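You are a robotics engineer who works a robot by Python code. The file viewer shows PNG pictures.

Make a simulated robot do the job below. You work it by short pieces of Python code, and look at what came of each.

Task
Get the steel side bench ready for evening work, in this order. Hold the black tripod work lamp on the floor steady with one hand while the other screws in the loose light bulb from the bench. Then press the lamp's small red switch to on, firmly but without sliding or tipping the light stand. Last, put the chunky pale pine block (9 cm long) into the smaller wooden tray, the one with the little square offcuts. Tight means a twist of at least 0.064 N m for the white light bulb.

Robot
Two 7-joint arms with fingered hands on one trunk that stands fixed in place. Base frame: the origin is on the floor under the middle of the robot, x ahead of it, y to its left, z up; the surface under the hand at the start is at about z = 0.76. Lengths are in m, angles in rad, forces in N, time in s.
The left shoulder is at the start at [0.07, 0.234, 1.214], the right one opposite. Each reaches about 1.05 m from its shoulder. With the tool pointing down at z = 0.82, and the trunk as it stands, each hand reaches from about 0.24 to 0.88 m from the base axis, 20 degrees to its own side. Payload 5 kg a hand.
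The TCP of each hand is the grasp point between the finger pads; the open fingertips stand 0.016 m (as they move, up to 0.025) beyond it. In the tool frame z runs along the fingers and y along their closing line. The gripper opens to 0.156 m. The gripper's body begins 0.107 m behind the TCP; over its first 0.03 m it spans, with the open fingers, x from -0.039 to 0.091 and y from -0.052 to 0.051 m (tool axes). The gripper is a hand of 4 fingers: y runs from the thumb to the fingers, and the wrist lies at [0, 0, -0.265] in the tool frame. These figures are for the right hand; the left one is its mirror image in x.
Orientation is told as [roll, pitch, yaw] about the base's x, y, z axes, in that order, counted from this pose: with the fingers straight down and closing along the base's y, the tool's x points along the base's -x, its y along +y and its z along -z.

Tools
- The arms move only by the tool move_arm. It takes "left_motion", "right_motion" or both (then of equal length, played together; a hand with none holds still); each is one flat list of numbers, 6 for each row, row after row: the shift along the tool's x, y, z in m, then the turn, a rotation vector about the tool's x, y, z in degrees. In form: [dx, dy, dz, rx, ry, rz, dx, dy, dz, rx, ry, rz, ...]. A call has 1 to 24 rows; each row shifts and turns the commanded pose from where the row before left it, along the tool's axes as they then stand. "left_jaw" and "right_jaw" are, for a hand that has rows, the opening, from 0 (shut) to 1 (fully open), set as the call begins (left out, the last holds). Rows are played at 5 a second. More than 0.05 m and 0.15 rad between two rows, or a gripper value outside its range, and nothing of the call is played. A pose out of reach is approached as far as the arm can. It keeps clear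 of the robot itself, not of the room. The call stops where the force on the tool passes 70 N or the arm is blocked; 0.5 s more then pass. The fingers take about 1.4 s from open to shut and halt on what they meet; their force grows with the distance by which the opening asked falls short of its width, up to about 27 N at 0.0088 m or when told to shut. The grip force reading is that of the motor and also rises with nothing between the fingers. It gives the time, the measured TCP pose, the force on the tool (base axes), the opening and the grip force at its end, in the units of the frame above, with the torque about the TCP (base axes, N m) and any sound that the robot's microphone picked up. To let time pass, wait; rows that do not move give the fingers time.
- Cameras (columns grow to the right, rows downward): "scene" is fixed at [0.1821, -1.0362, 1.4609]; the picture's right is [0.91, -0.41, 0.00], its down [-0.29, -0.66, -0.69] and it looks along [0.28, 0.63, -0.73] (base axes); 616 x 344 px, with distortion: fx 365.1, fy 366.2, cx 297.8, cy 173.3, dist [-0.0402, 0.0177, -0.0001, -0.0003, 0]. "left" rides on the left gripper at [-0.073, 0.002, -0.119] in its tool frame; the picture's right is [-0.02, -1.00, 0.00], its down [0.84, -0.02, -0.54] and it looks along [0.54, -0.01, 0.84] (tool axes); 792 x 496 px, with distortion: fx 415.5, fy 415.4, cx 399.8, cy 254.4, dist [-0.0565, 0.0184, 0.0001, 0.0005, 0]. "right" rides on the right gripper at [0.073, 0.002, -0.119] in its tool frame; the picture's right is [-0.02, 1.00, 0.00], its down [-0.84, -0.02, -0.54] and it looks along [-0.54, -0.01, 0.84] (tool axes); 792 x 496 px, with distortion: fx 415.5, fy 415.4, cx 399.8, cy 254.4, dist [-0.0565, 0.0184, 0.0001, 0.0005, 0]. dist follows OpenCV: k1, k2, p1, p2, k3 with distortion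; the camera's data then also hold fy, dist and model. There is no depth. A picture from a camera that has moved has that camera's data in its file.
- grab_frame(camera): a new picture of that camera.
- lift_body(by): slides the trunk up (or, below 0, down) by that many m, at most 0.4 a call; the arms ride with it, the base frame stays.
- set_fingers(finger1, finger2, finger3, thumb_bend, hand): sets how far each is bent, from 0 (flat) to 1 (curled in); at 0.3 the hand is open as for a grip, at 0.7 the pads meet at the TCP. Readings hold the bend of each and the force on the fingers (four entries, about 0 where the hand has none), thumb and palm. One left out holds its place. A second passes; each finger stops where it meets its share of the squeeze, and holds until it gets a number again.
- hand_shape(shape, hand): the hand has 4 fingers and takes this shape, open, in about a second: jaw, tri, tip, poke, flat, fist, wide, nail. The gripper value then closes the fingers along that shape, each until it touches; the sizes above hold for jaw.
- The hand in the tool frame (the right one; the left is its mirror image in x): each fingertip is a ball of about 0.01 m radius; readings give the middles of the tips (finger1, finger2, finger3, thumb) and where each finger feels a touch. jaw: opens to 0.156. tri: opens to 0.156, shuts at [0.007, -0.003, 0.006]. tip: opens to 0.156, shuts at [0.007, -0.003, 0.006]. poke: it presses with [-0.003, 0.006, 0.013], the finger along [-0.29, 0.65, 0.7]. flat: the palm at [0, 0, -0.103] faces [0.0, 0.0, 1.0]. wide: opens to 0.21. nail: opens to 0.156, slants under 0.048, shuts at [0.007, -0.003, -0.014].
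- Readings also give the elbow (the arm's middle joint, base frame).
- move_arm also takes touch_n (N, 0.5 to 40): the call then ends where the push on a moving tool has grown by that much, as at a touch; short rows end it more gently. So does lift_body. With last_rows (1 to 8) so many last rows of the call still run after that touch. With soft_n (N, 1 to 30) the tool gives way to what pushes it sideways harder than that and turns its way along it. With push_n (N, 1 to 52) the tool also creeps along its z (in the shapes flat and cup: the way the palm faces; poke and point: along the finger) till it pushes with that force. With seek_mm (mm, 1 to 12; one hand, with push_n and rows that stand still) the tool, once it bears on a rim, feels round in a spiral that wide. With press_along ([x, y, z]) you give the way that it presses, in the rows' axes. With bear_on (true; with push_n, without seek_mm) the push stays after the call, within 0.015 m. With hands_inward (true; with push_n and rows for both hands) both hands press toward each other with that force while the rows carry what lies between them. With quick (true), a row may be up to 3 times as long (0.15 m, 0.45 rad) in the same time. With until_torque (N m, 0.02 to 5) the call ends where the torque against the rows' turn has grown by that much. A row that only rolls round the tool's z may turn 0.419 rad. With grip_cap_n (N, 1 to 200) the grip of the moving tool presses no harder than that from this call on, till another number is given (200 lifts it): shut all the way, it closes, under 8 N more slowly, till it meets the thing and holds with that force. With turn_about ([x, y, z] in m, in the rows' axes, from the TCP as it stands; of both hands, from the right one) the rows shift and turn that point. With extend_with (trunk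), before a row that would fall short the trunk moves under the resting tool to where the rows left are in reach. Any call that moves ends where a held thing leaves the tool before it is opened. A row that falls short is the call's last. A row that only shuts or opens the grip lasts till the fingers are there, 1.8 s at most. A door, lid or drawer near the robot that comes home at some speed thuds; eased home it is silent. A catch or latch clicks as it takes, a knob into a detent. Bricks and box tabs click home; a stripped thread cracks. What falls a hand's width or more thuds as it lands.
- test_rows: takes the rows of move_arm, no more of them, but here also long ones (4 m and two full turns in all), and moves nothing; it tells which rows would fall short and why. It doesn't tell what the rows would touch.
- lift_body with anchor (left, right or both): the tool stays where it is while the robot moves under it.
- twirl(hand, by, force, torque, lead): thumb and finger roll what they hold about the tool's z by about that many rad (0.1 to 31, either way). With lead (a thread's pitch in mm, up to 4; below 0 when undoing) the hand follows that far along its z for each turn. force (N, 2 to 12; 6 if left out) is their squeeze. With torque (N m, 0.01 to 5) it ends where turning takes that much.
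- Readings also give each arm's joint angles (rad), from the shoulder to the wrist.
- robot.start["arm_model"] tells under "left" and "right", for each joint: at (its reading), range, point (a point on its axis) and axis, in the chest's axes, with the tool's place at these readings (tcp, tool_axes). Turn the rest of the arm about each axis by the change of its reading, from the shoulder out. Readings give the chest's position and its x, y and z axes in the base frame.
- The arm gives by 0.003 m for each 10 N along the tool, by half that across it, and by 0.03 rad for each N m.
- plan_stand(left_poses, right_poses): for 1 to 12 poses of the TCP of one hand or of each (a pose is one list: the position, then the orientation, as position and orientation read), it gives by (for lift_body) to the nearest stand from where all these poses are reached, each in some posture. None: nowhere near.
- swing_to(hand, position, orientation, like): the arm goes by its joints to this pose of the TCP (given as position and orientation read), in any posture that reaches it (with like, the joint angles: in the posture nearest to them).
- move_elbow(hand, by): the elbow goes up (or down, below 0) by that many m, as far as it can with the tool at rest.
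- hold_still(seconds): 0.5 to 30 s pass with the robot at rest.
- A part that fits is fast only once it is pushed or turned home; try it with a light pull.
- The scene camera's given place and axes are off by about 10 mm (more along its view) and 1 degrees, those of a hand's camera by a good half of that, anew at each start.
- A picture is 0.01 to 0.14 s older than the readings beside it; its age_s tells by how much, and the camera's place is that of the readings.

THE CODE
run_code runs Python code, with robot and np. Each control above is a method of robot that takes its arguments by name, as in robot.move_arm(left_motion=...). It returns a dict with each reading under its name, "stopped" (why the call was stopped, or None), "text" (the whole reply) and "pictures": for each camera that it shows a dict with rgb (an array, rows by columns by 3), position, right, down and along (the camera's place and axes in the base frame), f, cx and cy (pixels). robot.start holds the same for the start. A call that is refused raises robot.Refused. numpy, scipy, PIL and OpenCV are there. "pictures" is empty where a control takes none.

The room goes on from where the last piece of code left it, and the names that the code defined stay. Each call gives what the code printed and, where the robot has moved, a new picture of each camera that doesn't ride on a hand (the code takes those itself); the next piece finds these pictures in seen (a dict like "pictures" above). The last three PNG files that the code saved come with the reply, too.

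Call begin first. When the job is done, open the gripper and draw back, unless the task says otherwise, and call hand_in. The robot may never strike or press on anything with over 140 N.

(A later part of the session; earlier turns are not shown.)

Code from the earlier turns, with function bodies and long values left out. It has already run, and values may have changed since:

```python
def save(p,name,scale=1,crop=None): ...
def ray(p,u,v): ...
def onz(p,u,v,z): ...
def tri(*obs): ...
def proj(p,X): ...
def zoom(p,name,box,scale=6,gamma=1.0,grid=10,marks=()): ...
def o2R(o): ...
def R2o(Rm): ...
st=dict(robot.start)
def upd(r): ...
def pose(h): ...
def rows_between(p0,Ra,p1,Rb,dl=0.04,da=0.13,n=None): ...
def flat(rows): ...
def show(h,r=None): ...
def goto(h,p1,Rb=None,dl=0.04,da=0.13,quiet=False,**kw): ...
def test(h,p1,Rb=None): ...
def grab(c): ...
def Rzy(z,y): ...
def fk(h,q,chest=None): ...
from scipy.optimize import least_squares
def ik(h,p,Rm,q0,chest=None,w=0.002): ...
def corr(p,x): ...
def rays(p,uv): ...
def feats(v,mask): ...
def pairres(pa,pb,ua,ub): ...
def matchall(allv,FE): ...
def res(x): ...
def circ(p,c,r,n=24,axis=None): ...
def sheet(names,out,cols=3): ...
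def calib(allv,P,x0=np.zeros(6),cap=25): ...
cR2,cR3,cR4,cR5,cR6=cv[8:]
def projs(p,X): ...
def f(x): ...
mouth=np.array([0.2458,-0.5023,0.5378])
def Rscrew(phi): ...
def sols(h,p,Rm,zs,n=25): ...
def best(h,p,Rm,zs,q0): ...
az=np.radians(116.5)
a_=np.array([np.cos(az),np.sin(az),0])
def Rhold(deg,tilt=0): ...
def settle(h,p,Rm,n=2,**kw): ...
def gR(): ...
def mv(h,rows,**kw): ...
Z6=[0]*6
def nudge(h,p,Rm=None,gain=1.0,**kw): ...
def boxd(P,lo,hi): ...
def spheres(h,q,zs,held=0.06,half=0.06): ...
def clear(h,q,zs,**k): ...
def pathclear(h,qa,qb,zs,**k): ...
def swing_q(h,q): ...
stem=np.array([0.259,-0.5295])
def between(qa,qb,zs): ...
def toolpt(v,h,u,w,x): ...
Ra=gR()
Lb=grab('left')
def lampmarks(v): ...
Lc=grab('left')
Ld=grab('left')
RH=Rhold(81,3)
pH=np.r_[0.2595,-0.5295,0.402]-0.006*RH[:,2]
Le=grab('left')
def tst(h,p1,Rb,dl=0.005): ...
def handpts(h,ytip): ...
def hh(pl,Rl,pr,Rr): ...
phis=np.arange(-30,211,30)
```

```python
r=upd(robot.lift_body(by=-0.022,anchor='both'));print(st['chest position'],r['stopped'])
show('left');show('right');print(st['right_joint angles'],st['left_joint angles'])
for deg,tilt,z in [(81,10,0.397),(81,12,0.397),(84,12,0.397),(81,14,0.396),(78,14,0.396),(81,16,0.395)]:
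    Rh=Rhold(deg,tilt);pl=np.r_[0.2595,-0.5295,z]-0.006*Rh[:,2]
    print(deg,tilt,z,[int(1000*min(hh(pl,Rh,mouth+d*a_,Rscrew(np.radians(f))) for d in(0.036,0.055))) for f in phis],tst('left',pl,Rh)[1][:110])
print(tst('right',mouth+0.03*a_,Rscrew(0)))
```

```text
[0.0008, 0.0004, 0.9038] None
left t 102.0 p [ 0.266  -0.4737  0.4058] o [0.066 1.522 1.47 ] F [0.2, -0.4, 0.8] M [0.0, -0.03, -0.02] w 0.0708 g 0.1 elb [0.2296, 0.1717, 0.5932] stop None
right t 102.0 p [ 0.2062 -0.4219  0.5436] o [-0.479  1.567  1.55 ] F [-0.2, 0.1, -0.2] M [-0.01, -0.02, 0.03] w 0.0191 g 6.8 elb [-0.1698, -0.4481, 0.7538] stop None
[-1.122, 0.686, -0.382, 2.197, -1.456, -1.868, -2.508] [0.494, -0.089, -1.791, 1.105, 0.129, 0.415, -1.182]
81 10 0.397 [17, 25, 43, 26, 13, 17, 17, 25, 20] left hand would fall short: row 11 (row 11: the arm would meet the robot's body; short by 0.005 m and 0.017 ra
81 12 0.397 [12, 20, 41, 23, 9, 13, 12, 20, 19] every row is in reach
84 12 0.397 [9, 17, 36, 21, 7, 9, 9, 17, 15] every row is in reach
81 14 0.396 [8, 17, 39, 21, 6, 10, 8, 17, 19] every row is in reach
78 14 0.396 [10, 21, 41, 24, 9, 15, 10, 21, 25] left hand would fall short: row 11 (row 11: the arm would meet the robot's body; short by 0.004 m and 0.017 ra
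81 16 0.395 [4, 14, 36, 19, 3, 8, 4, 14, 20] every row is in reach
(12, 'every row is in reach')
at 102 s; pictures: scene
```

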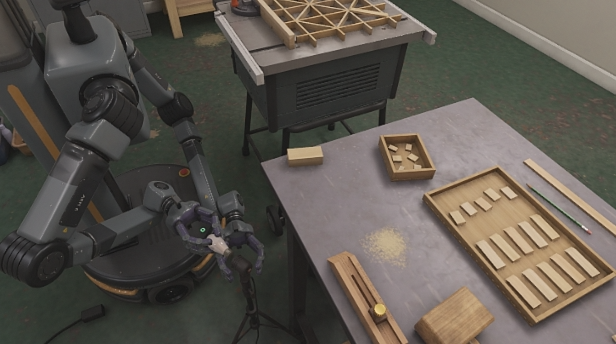

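```python
RH=Rhold(81,13);pH=np.r_[0.2595,-0.5295,0.396]-0.006*RH[:,2]
nudge('left',pH-0.04*RH[:,2],RH)
Lf=grab('left')
nudge('left',pH,RH,touch_n=3)
upd(robot.hold_still(seconds=0.5));Lg=grab('left');show('left');print(pH,st['left_joint angles'],st['chest position'],st['left_finger forces'])
zoom(Lf,'a.png',(0,0,792,496),1.6,0.6,50,lampmarks(Lf))
zoom(Lg,'b.png',(200,40,600,496),2.5,0.6,20,lampmarks(Lg))
```

```text
left t 103.9 p [ 0.2664 -0.4869  0.4064] o [-0.015  1.347  1.403] F [-0.2, -0.2, 0.2] M [0.02, -0.02, 0.0] w 0.0708 g 0.1 elb [0.2549, 0.169, 0.6114] stop None
left t 107.6 p [ 0.261  -0.5217  0.3976] o [-0.015  1.347  1.403] F [0.3, 0.2, -0.6] M [0.0, 0.0, 0.05] w 0.0708 g 0.0 elb [0.2728, 0.1271, 0.632] stop None
left t 108.1 p [ 0.2609 -0.5216  0.3976] o [-0.015  1.347  1.403] F [-0.7, 0.3, -0.2] M [0.0, 0.02, 0.0] w 0.0708 g 0.0 elb [0.2728, 0.1271, 0.632] stop None
[ 0.2604 -0.5237  0.3973] [0.681, -0.22, -1.951, 1.175, 0.803, 0.147, -1.607] [-0.0004, 0.0002, 0.902] [0.1, 0.0, 0.0, 0.0, 0.1, 0.0]
at 108 s; pictures: scene, a.png, b.png
```

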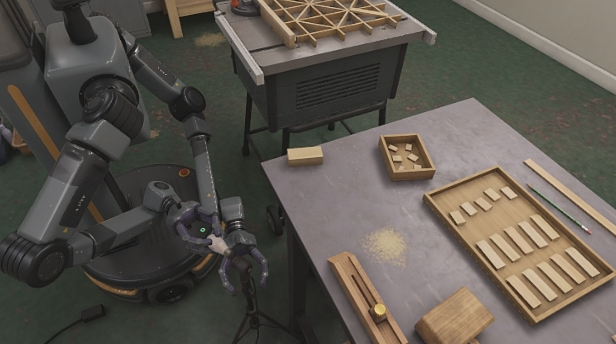

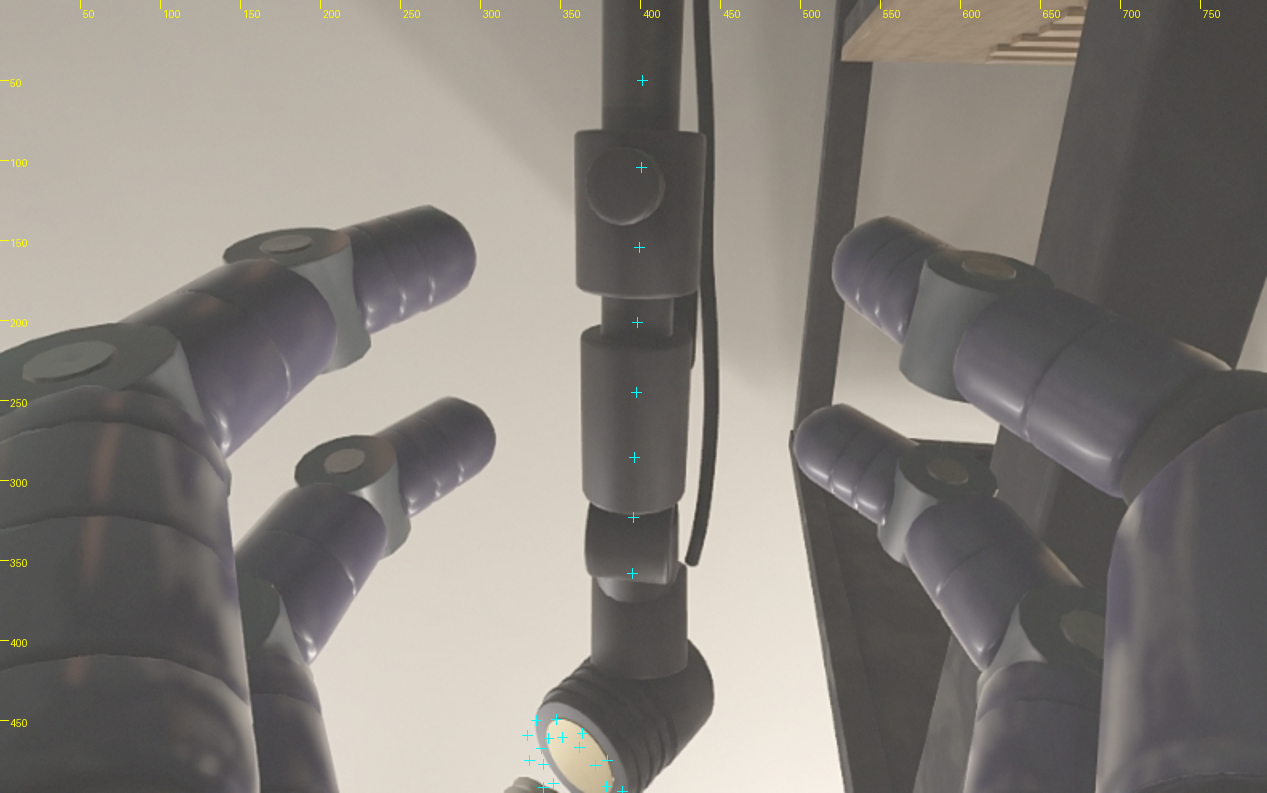

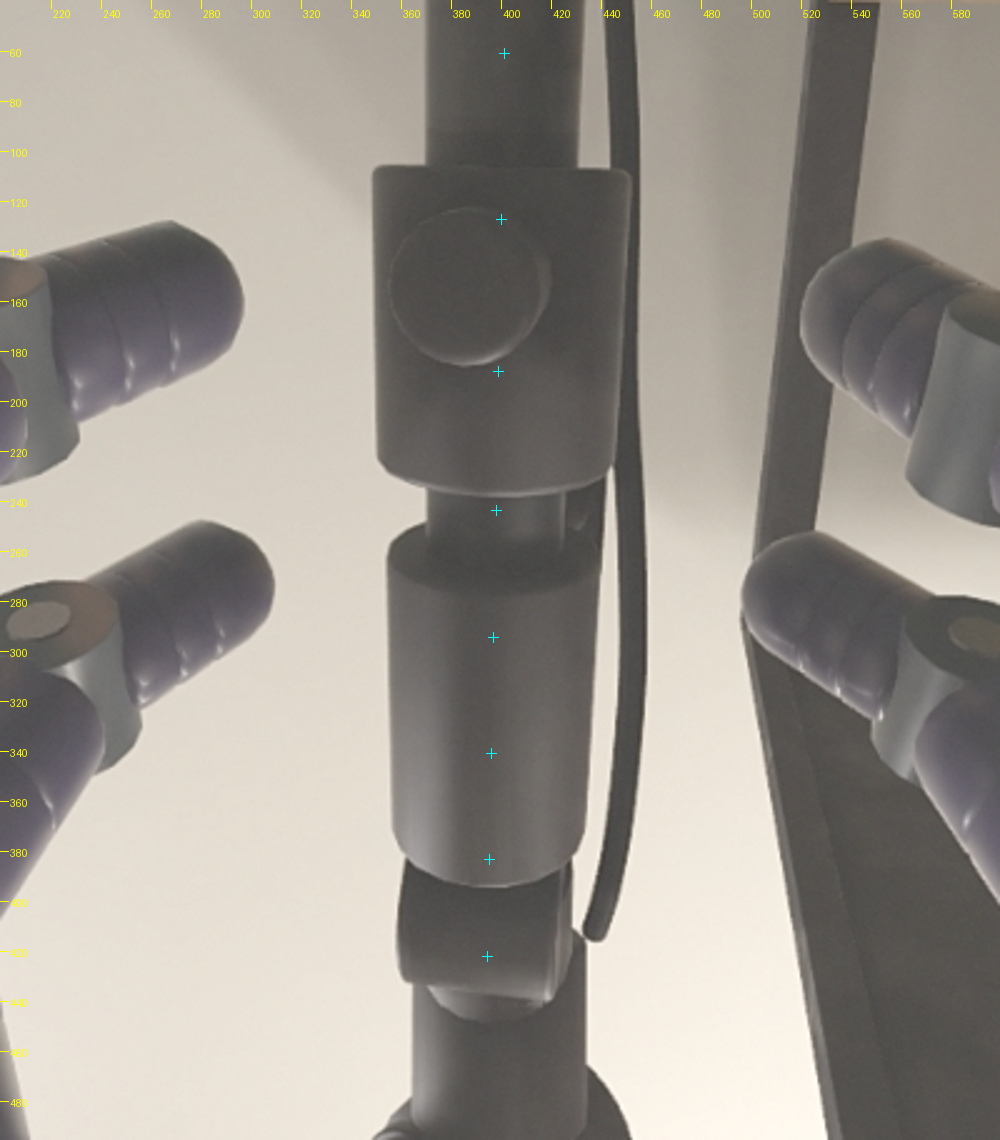

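```python
for v,ul,ur,w in[(Ld,385,422,35),(Le,366.5,444.5,110),(Lf,360,439,130),(Lg,349.5,448.5,165)]:
    o,d1=ray(v,ul,w);o,d2=ray(v,ur,w);a1=np.arctan2(d1[1],d1[0]);a2=np.arctan2(d2[1],d2[0]);D=np.linalg.norm(stem-o[:2])
    print(D,2*D*np.sin(abs(a1-a2)/2),1/(2*np.sin(abs(a1-a2)/2)))
mv('left',[[0,0.0024,0.001,0,0,0]]+[Z6]*3,left_jaw=0.32)
Lg=grab('left');print(st['left_finger forces'])
zoom(Lg,'b.png',(280,80,540,340),4,0.6,10)
```

```text
0.4047711699219696 0.032210426866787774 12.56646400856394
0.17853291013143766 0.03229097870941569 5.528878877845206
0.17704928692316158 0.03232514441857706 5.477138311605267
0.14043397024936663 0.03289722991400556 4.2688691606091345
left t 109.4 p [ 0.2595 -0.5227  0.3971] o [-0.015  1.347  1.403] F [0.5, 0.7, -0.6] M [0.01, 0.03, 0.02] w 0.0477 g 0.0 elb [0.2691, 0.1288, 0.6328] stop None
[0.0, 0.0, 0.0, 0.0, 0.0, 0.0]
at 109 s; pictures: scene, b.png
```

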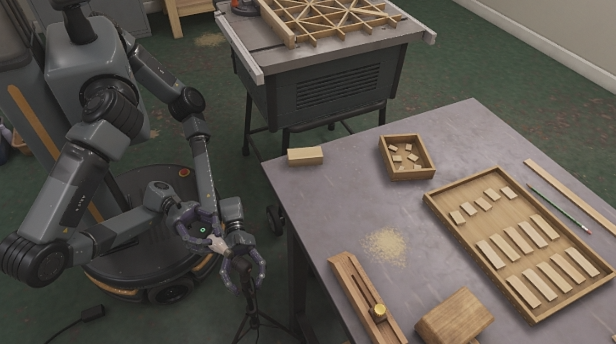

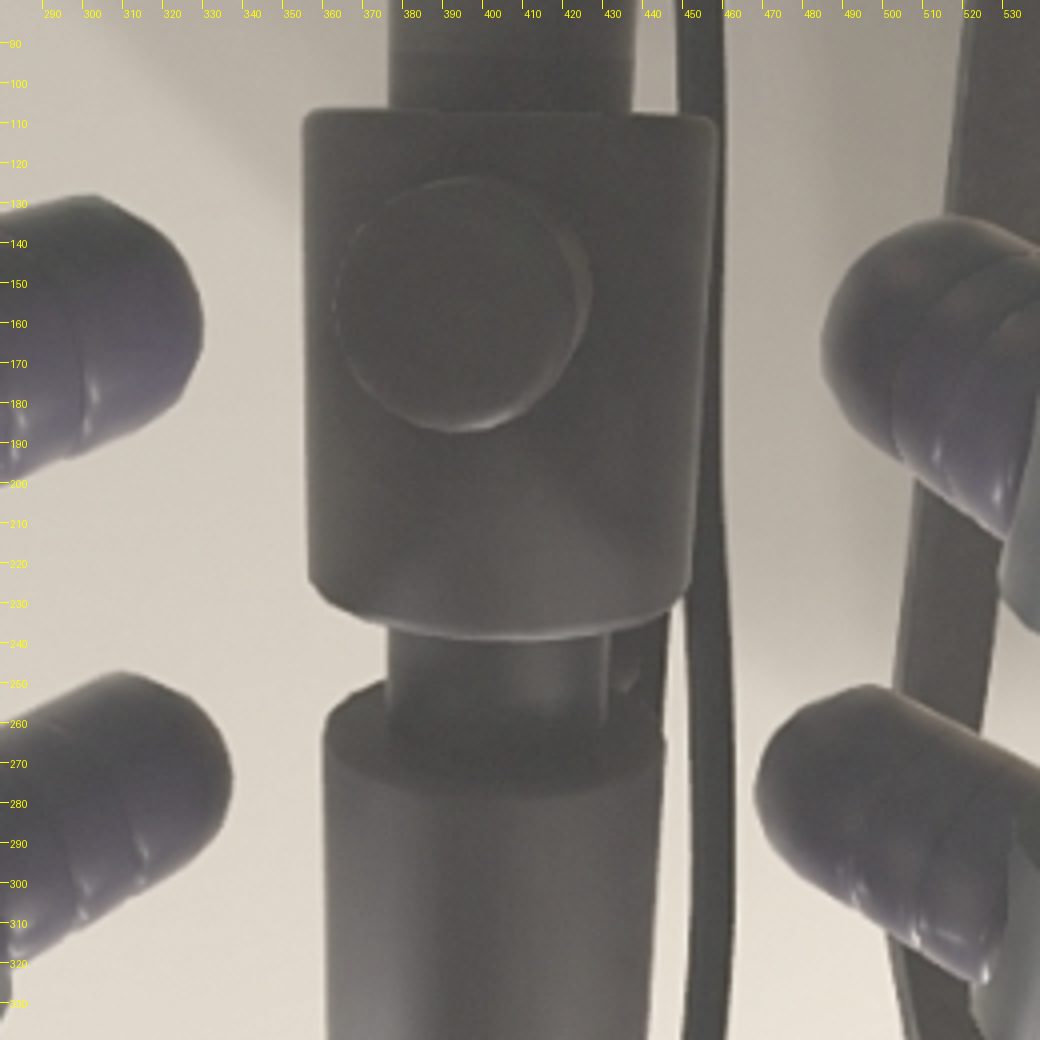

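```python
Rpre=gR()
r=mv('left',[Z6]*6,left_jaw=0.0,grip_cap_n=5);print(st['left_finger forces'],st.get('left_touch'),st['left_mean force'])
Rmid=gR()
r=mv('left',[Z6]*6,left_jaw=0.0,grip_cap_n=20);print(st['left_finger forces'],st.get('left_touch'),st['left_mean force'],st['right_grasp_force'])
Rpost=gR();Lg=grab('left')
ns=[]
for i,v in enumerate([Rpre,Rmid,Rpost]):
    n=f'/tmp/z/{i}.bmp';ns.append(n);zoom(v,n,(350,100,450,200),5,0.6,10,lampmarks(v))
sheet(ns,'a.png')
zoom(Lg,'b.png',(200,40,600,496),2,0.6,20)
```

```text
left t 111.7 p [ 0.258  -0.5237  0.3967] o [-0.013  1.339  1.405] F [0.1, 0.5, 1.2] M [0.1, 0.02, -0.01] w 0.0245 g 4.6 elb [0.2727, 0.1263, 0.631] stop None
[6.5, 4.5, 4.5, 0.0, 5.6, 0.0] [[-0.0222, 0.0161, 0.0074], [0.0218, 0.014, 0.0041], [0.0205, -0.0137, 0.003], [-0.0223, -0.0156, 0.0057]] [-0.34, 0.27, 0.24]
left t 113.4 p [ 0.2579 -0.5237  0.3971] o [-0.011  1.338  1.403] F [-0.8, -1.5, 1.0] M [0.15, 0.0, -0.03] w 0.025 g 20.1 elb [0.2696, 0.1247, 0.6326] stop None
[19.1, 16.3, 16.0, 0.1, 18.9, 0.0] [[-0.0221, 0.0159, 0.0056], [0.0226, 0.013, 0.004], [0.0213, -0.0133, 0.0033], [-0.0224, -0.0164, 0.0061]] [-0.33, -1.79, 0.99] 7.0
at 113 s; pictures: scene, a.png, b.png
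```

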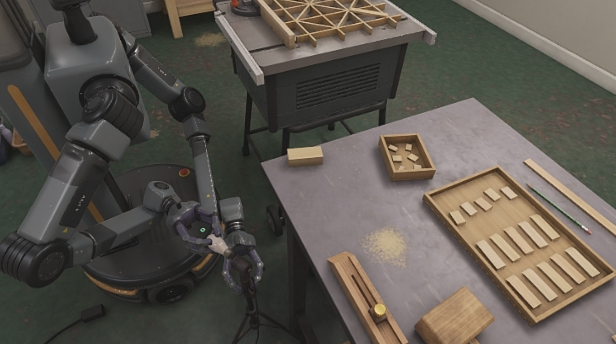

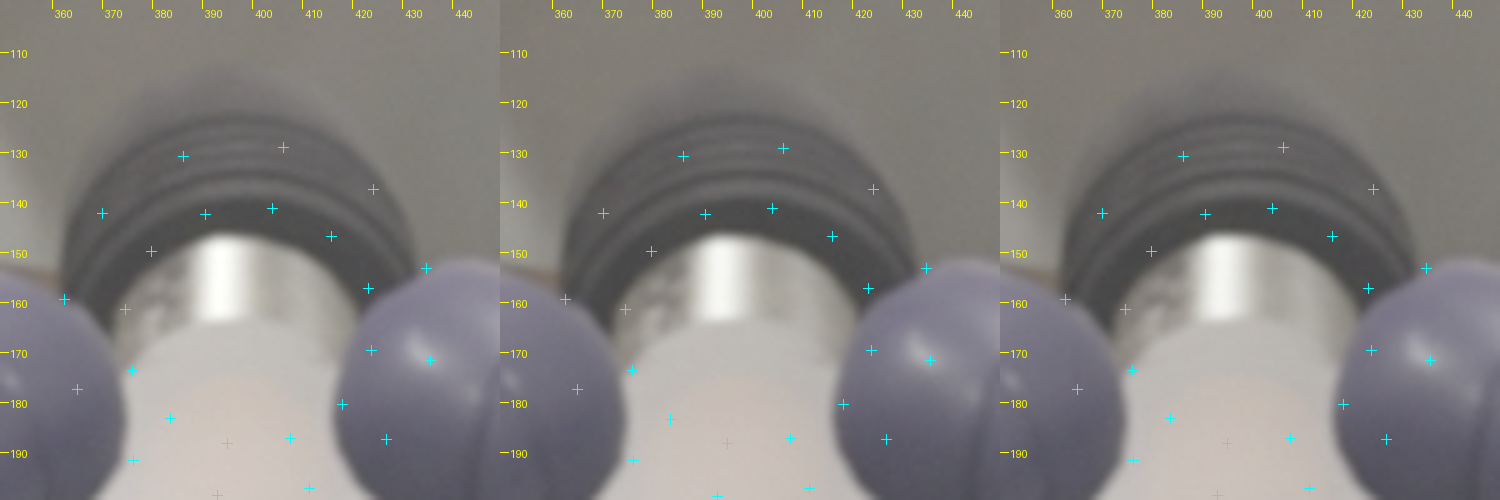

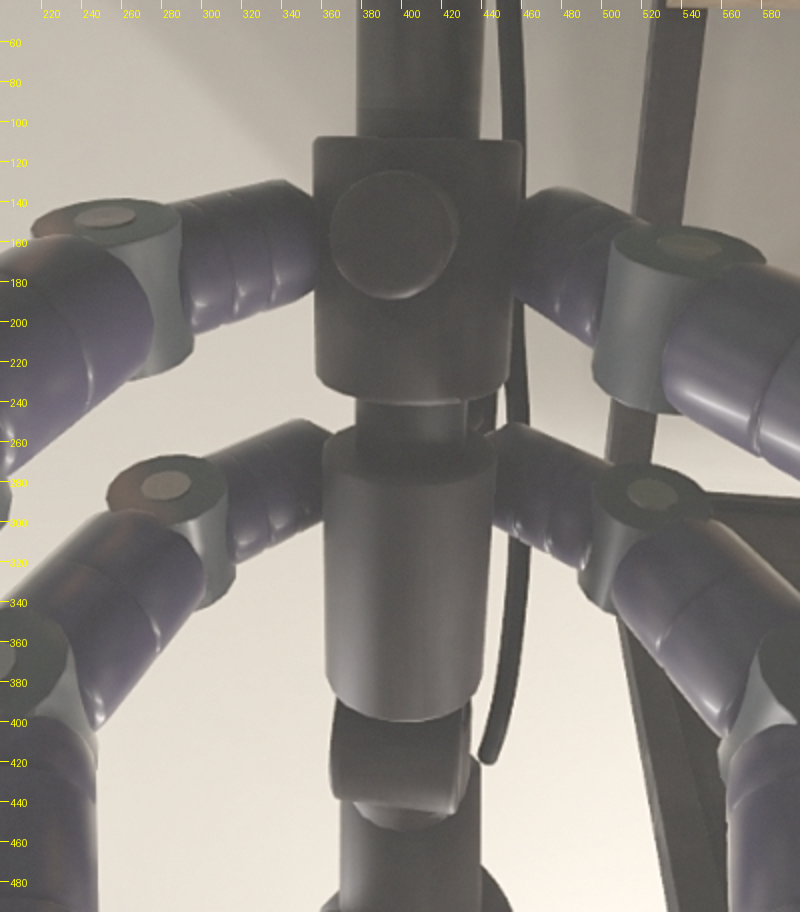

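```python
from scipy.ndimage import map_coordinates, gaussian_filter
def disc_edge(v,c0,rad=0.0135,n=48,span=0.35):
    im=np.asarray(v['rgb']).astype(float);sc=im[...,0]+im[...,1]-2*im[...,2]+0.5*im.sum(2)/3
    ring=np.array(circ(v,mouth,rad,n,a_));ring+=np.array(c0)-ring.mean(0);E=[]
    for q in ring:
        ts=np.linspace(1-span,1+span,61);pts=np.array(c0)+(q-c0)*ts[:,None]
        pr=map_coordinates(sc,[pts[:,1],pts[:,0]],order=1);lv=(pr[:8].mean()+pr[-12:-4].mean())/2
        k=np.argmax(pr<lv)
        if k>0: f=(pr[k-1]-lv)/(pr[k-1]-pr[k]);E.append(pts[k-1]+(pts[k]-pts[k-1])*f)
    return np.array(E)
u,w=proj(Lc,mouth)
obs=[('L',Lb,(386,98.5)),('L',Lc,(u,w-8)),('L',Le,(367.5,412.5)),('R',cR3,(406.5,206.5)),('R',Ra,(403,358))]
ED=[disc_edge(v,c) for _,v,c in obs];ns=[]
for i,((_,v,c),E) in enumerate(zip(obs,ED)):
    n=f'/tmp/z/{i}.bmp';ns.append(n);zoom(v,n,(int(c[0])-30,int(c[1])-30,int(c[0])+30,int(c[1])+30),8,0.6,10,E)
sheet(ns,'a.png')
def f(x):
    c=x[:3];ax=np.array([np.cos(x[3])*np.cos(x[4]),np.sin(x[3])*np.cos(x[4]),np.sin(x[4])]);o=[]
    for k,((hn,v,_),E) in enumerate(zip(obs,ED)):
        vv=corr(v,x[6:12]) if hn=='L' else v
        vv=corr(vv,np.r_[x[12+3*k:15+3*k],0,0,0])
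        d=rays(vv,E);t=((c-vv['position'])@ax)/(d@ax);X=vv['position']+d*t[:,None]
        o.append((np.linalg.norm(X-c,axis=1)-x[5])/(0.0002 if hn=='L' else 0.0006))
    return np.concatenate(o+[x[6:12]/np.array([.005,.005,.007,.01,.01,.01]),x[12:]/0.001,(c-mouth)/0.002])
s=least_squares(f,np.r_[mouth,az,0,0.0135,np.zeros(6+15)],loss='soft_l1',x_scale=0.001)
sd=np.sqrt(np.diag(np.linalg.inv(s.jac.T@s.jac)))
print(s.x[:3],np.degrees(s.x[3:5]),s.x[5],s.x[6:12],sd[:3],np.degrees(sd[3:5]));xL=s.x[6:12]
p,Rm=pose('right');print(p,Rm[:,2],np.degrees(np.arctan2(-Rm[1,2],-Rm[0,2])))
```

```text
[ 0.2473 -0.5031  0.5341] [118.7654   0.4247] 0.013537999890482672 [-0.0022 -0.0001  0.0022 -0.0052  0.0107  0.0015] [0.0009 0.0012 0.0019] [0.3082 0.347 ]
[ 0.2081 -0.422   0.5437] [ 0.4423 -0.8968 -0.0016] 116.2531760168226
at 113 s; pictures: a.png
```

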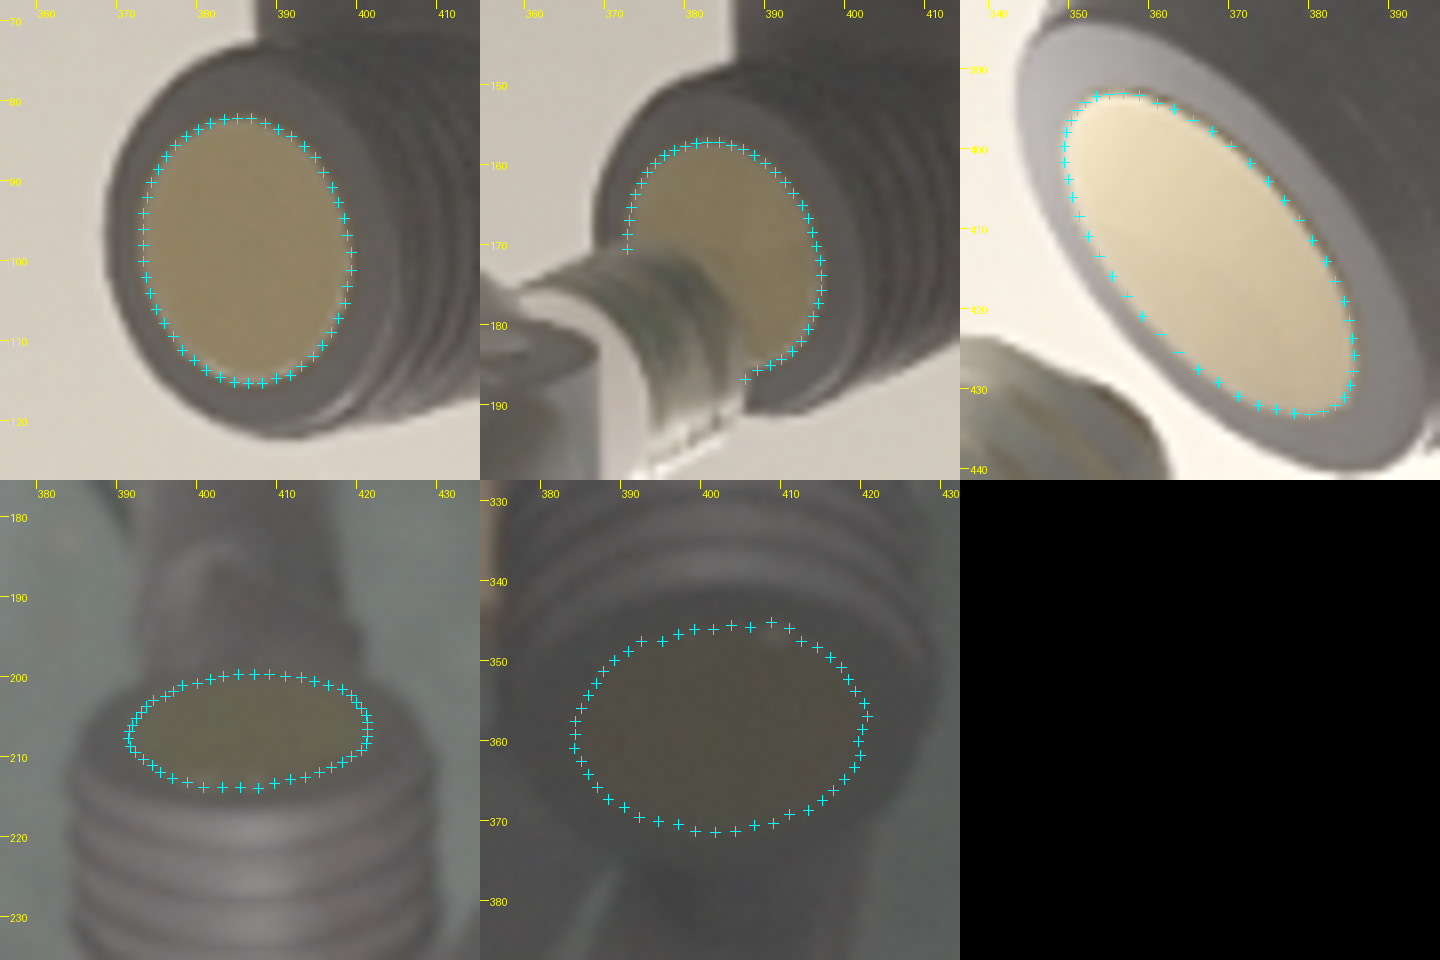

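```python
mouth=np.array([0.2472,-0.5030,0.5350]);az=np.radians(118.6);a_=np.array([np.cos(az),np.sin(az),0])
print(tst('right',mouth+0.03*a_,Rscrew(0)))
nudge('right',mouth+0.066*a_,Rscrew(0))
nudge('right',mouth+0.066*a_,Rscrew(0),0.7)
def axerr():
    p,Rm=pose('right');R0_=Rscrew(0);e=R0_.T@(p-mouth);zz=R0_.T@Rm[:,2];xx=R0_.T@Rm[:,0]
    print('  up %.4f side %.4f along %.4f  tilt up %.3f side %.3f  roll %.1f'%(e[0],e[1],e[2],zz[0],zz[1],np.degrees(np.arctan2(xx[1],xx[0]))),st['right_joint angles']);return e
axerr()
print(robot.test_rows(right_motion=flat([[0,0,0,0,0,10]]*22))['text'].split('\n')[0])
print(robot.test_rows(right_motion=flat([[0,0,0,0,0,-5]]*10))['text'].split('\n')[0])
v0=gR()
def tipmarks(v):
    p,Rm=pose('right');return circ(v,p+0.054*Rm[:,2],0.0125,12,Rm[:,2])
zoom(v0,'a.png',(340,90,460,210),8,0.6,10,circ(v0,mouth,0.0135,16,a_)+circ(v0,mouth,0.018,16,a_))
zoom(grab('left'),'b.png',(200,300,600,496),3,0.6,20)
```

```text
(13, 'every row is in reach')
right t 115.1 p [ 0.2157 -0.4442  0.5337] o [ 1.95   1.569 -2.256] F [-0.4, 0.2, -0.4] M [0.04, 0.04, 0.0] w 0.0188 g 6.5 elb [-0.1596, -0.4629, 0.7683] stop None
right t 116.4 p [ 0.2148 -0.4462  0.5349] o [ 1.915  1.566 -2.299] F [0.4, 0.2, -0.1] M [-0.02, -0.01, 0.0] w 0.0184 g 6.7 elb [-0.1617, -0.464, 0.7692] stop None
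  up -0.0001 side 0.0013 along -0.0654  tilt up 0.002 side 0.001  roll -0.3 [-1.162, 0.742, -0.318, 2.182, -1.41, -1.826, -2.457]
every row is in reach
right hand would fall short: row 8, 9, 10 (row 8: joint 6, 7 at its end (1 is at the shoulder); short by 0.002 m and 0.087 rad; another posture of the arm reaches the last pose; with extend_with the robot looks for a place from which the rows are in reach)
at 116 s; pictures: scene, a.png, b.png
```

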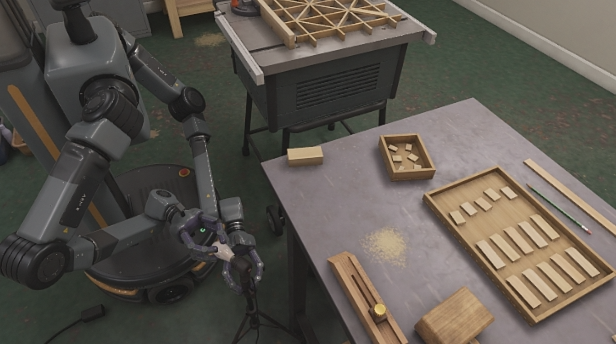

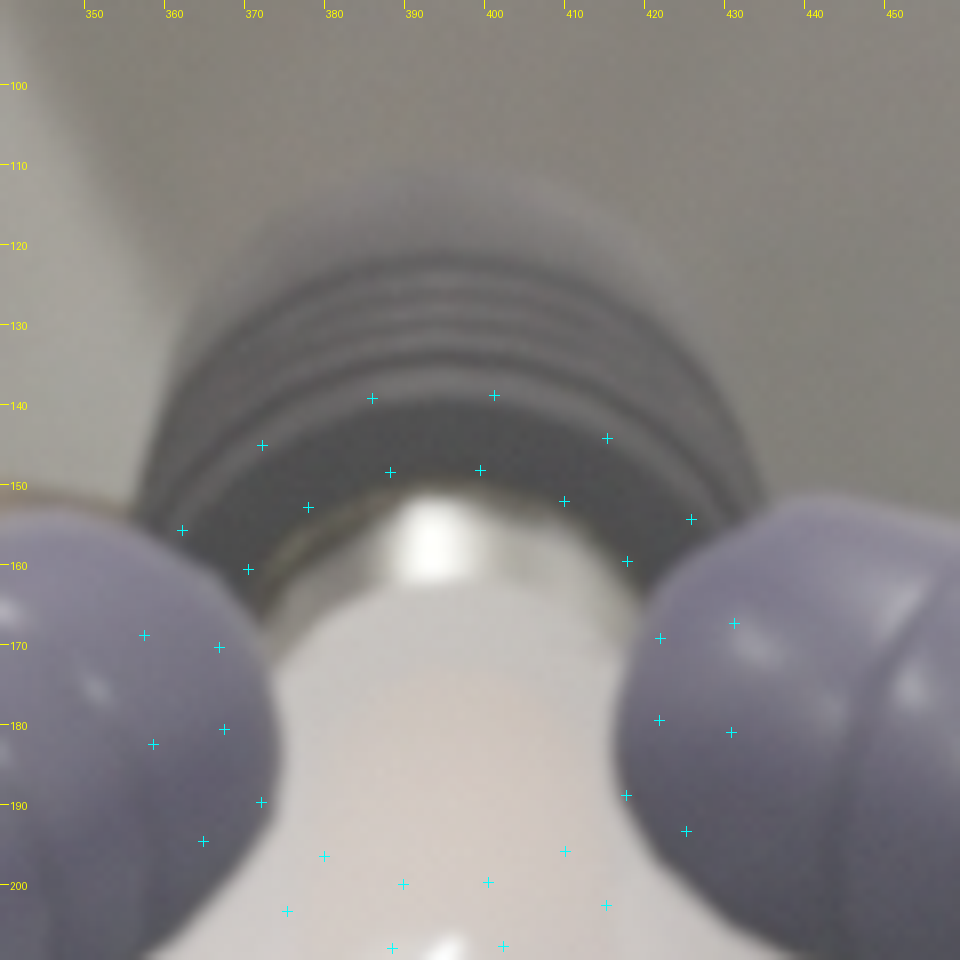

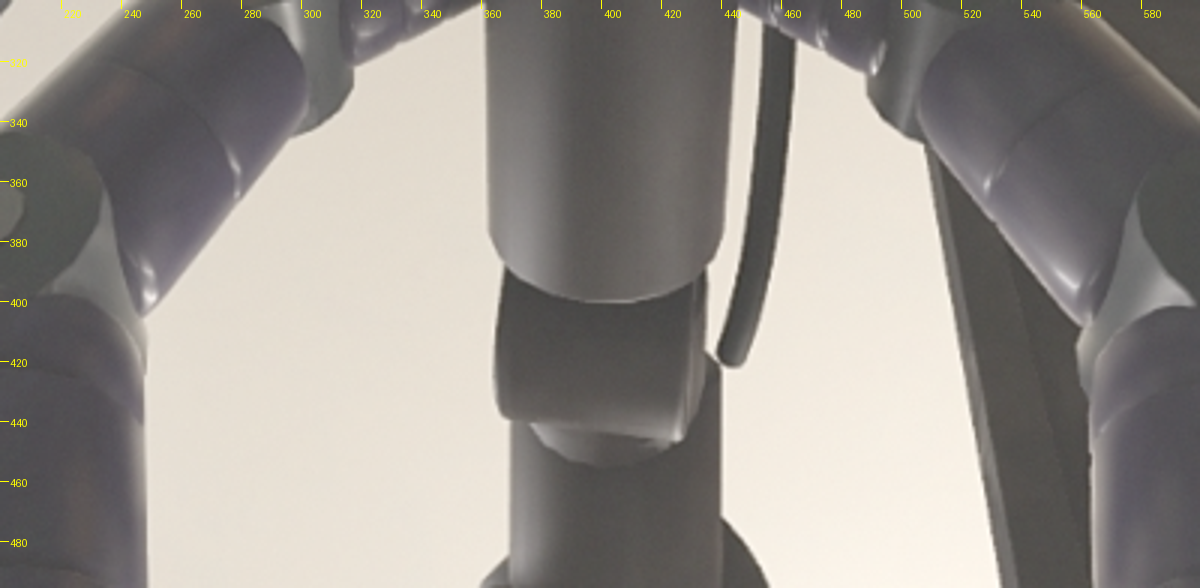

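```python
ims=[v0]
for k in range(2):
    mv('right',[[0,0,0,0,0,10]]*9+[Z6]*3,touch_n=3);axerr();print(st['left_mean force'] if 'left_mean force' in st else '',st['right_mean force'])
    ims.append(gR())
    if st['stopped']: break
ns=[]
for i,v in enumerate(ims):
    n=f'/tmp/z/{i}.bmp';ns.append(n);zoom(v,n,(350,100,445,195),5.5,0.6,10)
sheet(ns,'a.png')
zoom(ims[-1],'b.png',(0,0,792,496),1.5,0.7,50)
zoom(grab('left'),'c.png',(0,0,792,496),1.5,0.7,50)
```

```text
right t 119.3 p [ 0.2148 -0.4461  0.5351] o [-1.573 -0.002  0.5  ] F [-0.3, -0.1, -0.3] M [-0.02, 0.01, 0.03] w 0.0187 g 7.4 elb [-0.1599, -0.4687, 0.7711] stop None
  up 0.0001 side 0.0012 along -0.0655  tilt up 0.002 side -0.001  roll 90.1 [-1.159, 0.759, -0.326, 2.183, -1.401, -1.838, -0.88]
[-0.45, -2.31, 1.44] [-0.06, 0.07, -0.43]
right t 122.2 p [ 0.2151 -0.445   0.535 ] o [-0.865 -1.565 -0.209] F [0.5, -0.1, -0.5] M [0.02, 0.0, 0.01] w 0.0188 g 7.0 elb [-0.1586, -0.4686, 0.7696] stop None
  up 0.0000 side 0.0004 along -0.0663  tilt up -0.004 side 0.002  roll 179.7 [-1.164, 0.757, -0.325, 2.19, -1.4, -1.838, 0.684]
[-0.3, -2.83, 1.1] [0.0, -0.08, -0.23]
at 122 s; pictures: scene, a.png, b.png, c.png
```

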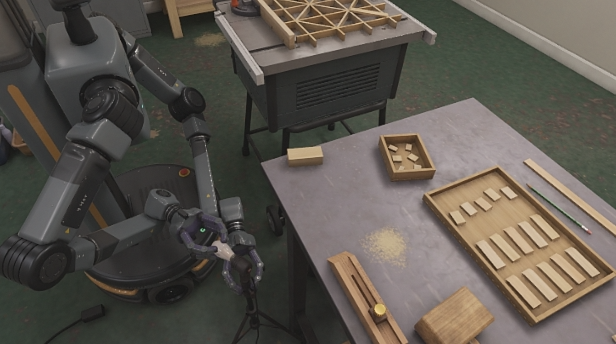

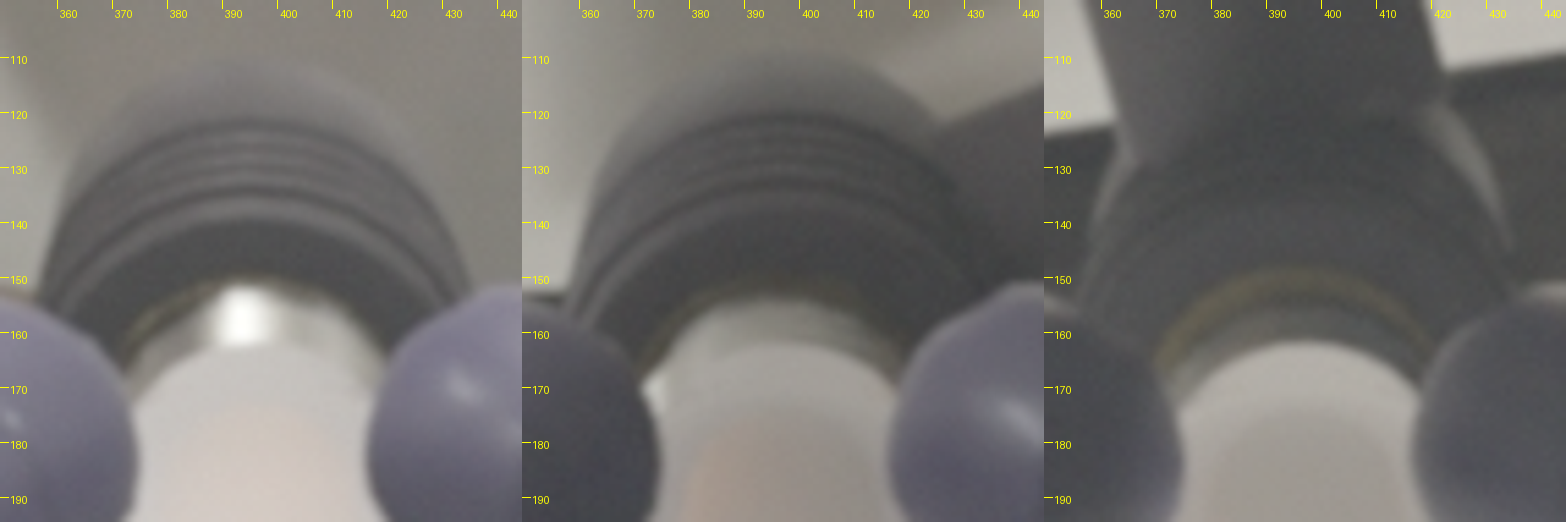

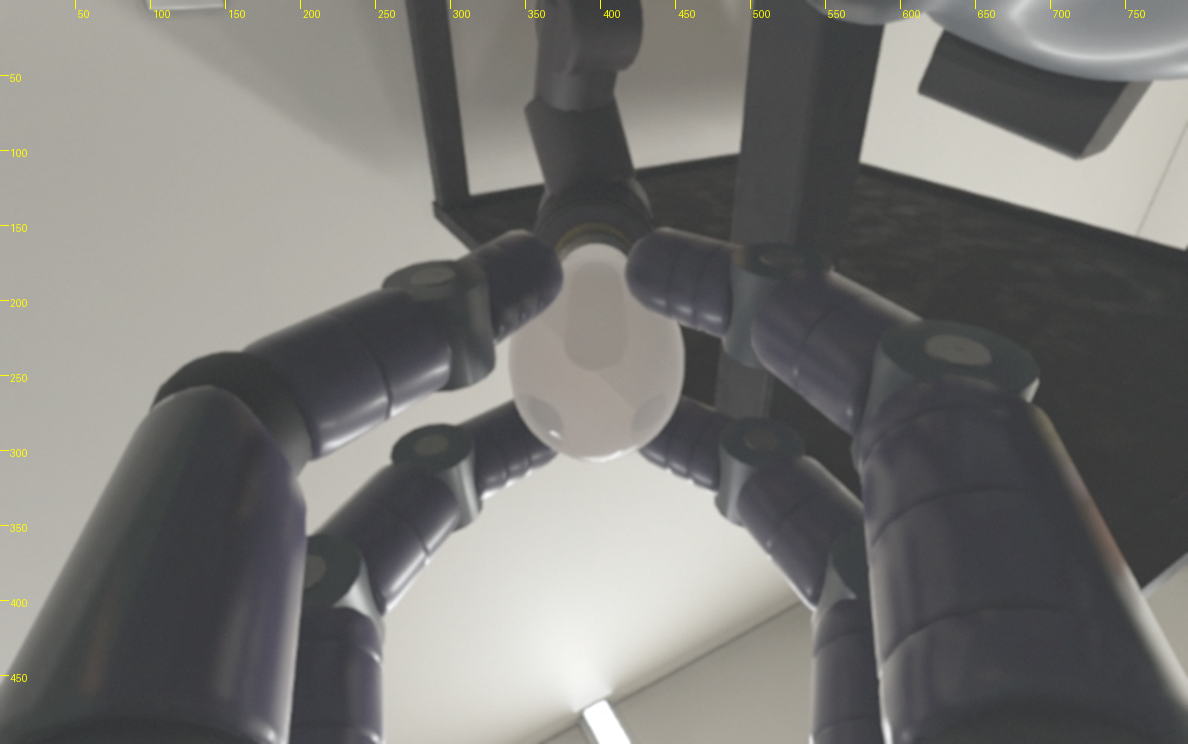

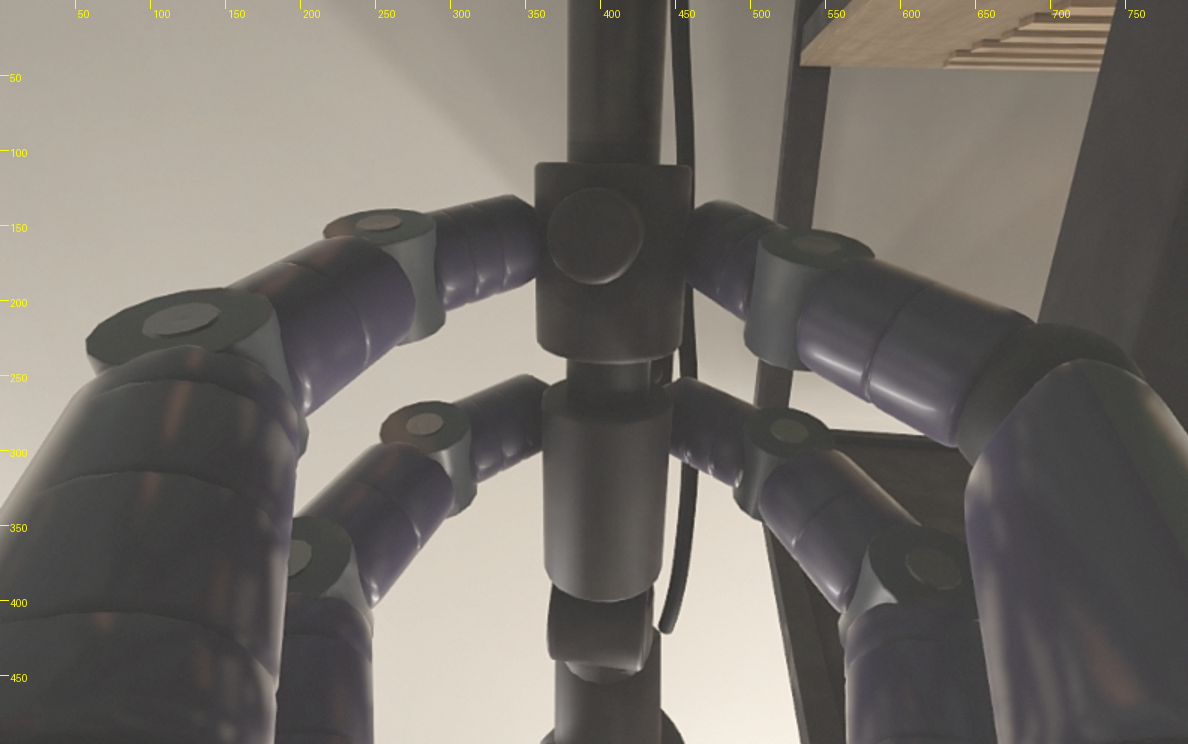

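```python
mv('right',[[0,0,0,0,0,-10]]*20+[Z6]*2);axerr()
def ft(h='right',n=0.6):
    upd(robot.hold_still(seconds=n));R0_=Rscrew(0)
    k=[x for x in st if x.startswith(h) and 'mean' in x]
    print('  F(up,side,along)',np.round(R0_.T@np.array(st[h+'_mean force']),2),'M',np.round(R0_.T@np.array(st[h+'_moment']),3),'left F',st['left_mean force'],st['left_moment'],k)
ft()
r=mv('right',[[0,-0.0001,0.001,0,0,0]]*5+[[0,0,0.001,0,0,0]]*13,touch_n=2.5);axerr();print(r['text'][:200]);ft()
v=gR();zoom(v,'a.png',(300,80,500,330),4,0.6,10)
```

```text
right t 127.1 p [ 0.2144 -0.4465  0.5351] o [ 1.579  1.224 -2.636] F [-0.4, -0.2, -1.2] M [0.0, 0.01, 0.0] w 0.0188 g 7.3 elb [-0.1006, -0.5126, 0.7715] stop None
  up 0.0001 side 0.0018 along -0.0653  tilt up 0.003 side 0.001  roll -19.9 [-1.049, 0.955, -0.485, 2.189, -1.255, -2.012, -2.745]
  F(up,side,along) [-0.38 -0.11 -0.1 ] M [ 0.02   0.031 -0.006] left F [-0.78, -3.26, 1.01] [0.18, -0.05, -0.02] ['right_mean force']
right t 129.4 p [ 0.2177 -0.4497  0.5366] o [ 1.579  1.224 -2.636] F [0.8, 1.2, 0.6] M [0.01, 0.05, 0.03] w 0.0189 g 6.9 elb [-0.1006, -0.5125, 0.7672] stop stopped in row 6 (right hand): the force on the tool changed by as much as was asked; the commanded pose now lies on the row's line, as far along as the tool got
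  up 0.0016 side 0.0004 along -0.0609  tilt up 0.003 side 0.001  roll -19.9 [-1.052, 0.963, -0.475, 2.19, -1.244, -2.009, -2.744]
time_s: 129.4
left_position: [0.2577, -0.5235, 0.3971]
left_orientation: [-0.011, 1.332, 1.403]
left_ft_force: [0.0, -1.1, 1.5]
left_moment: [0.14, -0.01, 0.01]
left_grip_width: 0.025
left_grasp_force
  F(up,side,along) [ 0.74 -0.92 -0.32] M [-0.01   0.009 -0.005] left F [-0.34, -0.46, 1.48] [0.16, -0.02, -0.02] ['right_mean force']
at 130 s; pictures: scene, a.png
```

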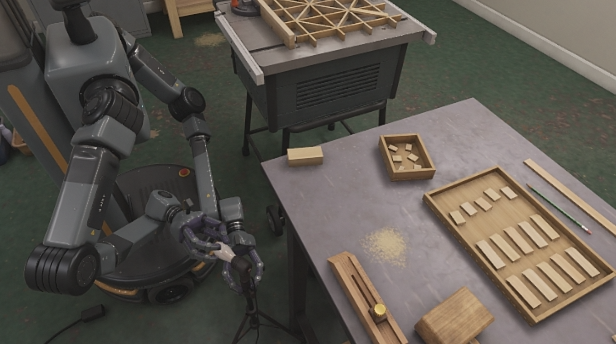

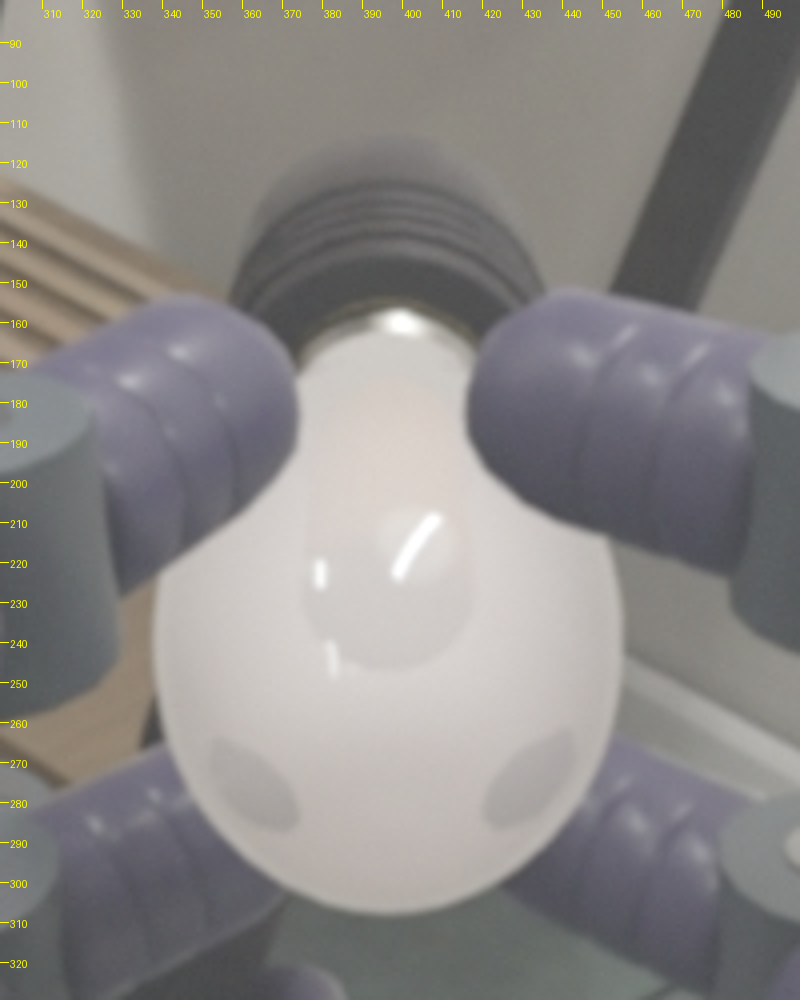

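```python
def extra(r):
    t=r['text'].split('\n');print('   ',[l for l in t if not (l.startswith('left_') or l.startswith('right_') or l.startswith('chest') or l.startswith('trunk') or l.startswith('time_s'))])
r=mv('right',[Z6]*2+[[0,0,0,0,0,8]]*13,push_n=3,until_torque=0.12);axerr();extra(r);ft()
v=gR();zoom(v,'a.png',(300,80,500,330),4,0.6,10)
```

```text
right t 133.5 p [ 0.2172 -0.451   0.536 ] o [-1.569  0.107  0.495] F [-3.1, 0.0, 1.5] M [-0.01, 0.02, 0.02] w 0.0189 g 7.2 elb [-0.1464, -0.4784, 0.7705] stop None
  up 0.0010 side 0.0014 along -0.0600  tilt up -0.002 side 0.004  roll 83.9 [-1.148, 0.803, -0.337, 2.189, -1.358, -1.866, -0.977]
    ["right joints allow a turn about the tool's z of: [3.84, -2.094]"]
  F(up,side,along) [ 1.24  2.3  -1.86] M [ 0.09  -0.012  0.041] left F [0.56, -0.18, 0.89] [0.16, -0.04, -0.04] ['right_mean force']
at 134 s; pictures: scene, a.png
```

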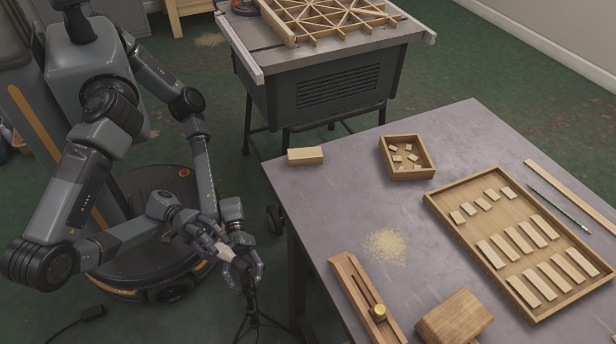

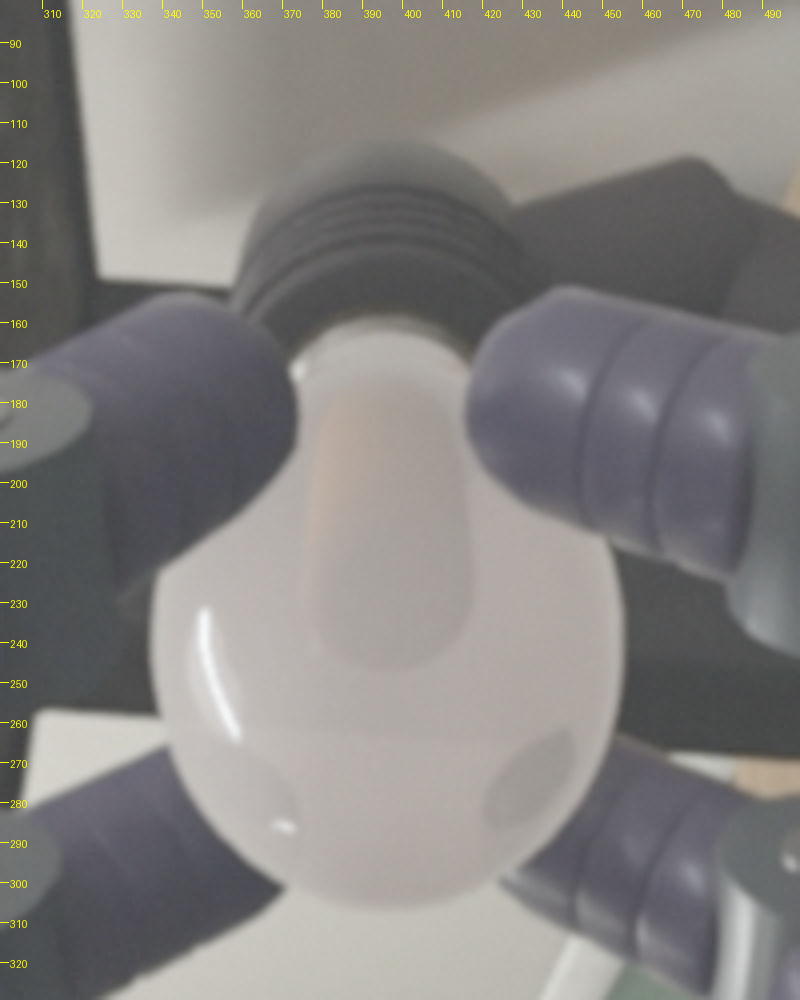

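```python
r=mv('right',[[0,0,0,0,0,8]]*14,push_n=3,until_torque=0.12);axerr();extra(r);ft()
v=gR();zoom(v,'a.png',(300,80,500,330),4,0.6,10)
r=mv('right',[[0,0,-0.0005,0,0,0]]*3+[Z6]*3);axerr();extra(r);ft()
v=gR();zoom(v,'b.png',(300,80,500,330),4,0.6,10)
```

```text
right t 137.4 p [ 0.2194 -0.451   0.5339] o [ 1.579 -1.287 -2.652] F [-2.3, 1.9, -4.1] M [0.03, 0.02, 0.0] w 0.0186 g 7.7 elb [-0.1696, -0.4585, 0.767] stop None
  up -0.0011 side -0.0005 along -0.0590  tilt up 0.002 side 0.002  roll -163.7 [-1.175, 0.723, -0.286, 2.18, -1.414, -1.794, 0.97]
    ["right joints allow a turn about the tool's z of: [1.92, -4.014]"]
  F(up,side,along) [-4.    1.19 -2.86] M [-0.02  -0.027 -0.008] left F [1.52, -0.33, 2.23] [0.17, -0.07, -0.05] ['right_mean force']
right t 139.7 p [ 0.2189 -0.4506  0.5338] o [ 1.577 -1.29  -2.65 ] F [1.1, 1.0, -4.9] M [0.04, 0.03, 0.04] w 0.0182 g 7.1 elb [-0.1535, -0.4729, 0.7717] stop None
  up -0.0012 side -0.0002 along -0.0596  tilt up 0.002 side 0.002  roll -163.9 [-1.154, 0.775, -0.323, 2.178, -1.379, -1.841, 0.977]
    ["right joints allow a turn about the tool's z of: [0.524, -4.014]"]
  F(up,side,along) [-4.6  -1.46 -0.23] M [ 0.06  -0.035  0.019] left F [0.6, 0.28, 2.53] [0.16, -0.09, -0.05] ['right_mean force']
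at 140 s; pictures: scene, a.png, b.png
```

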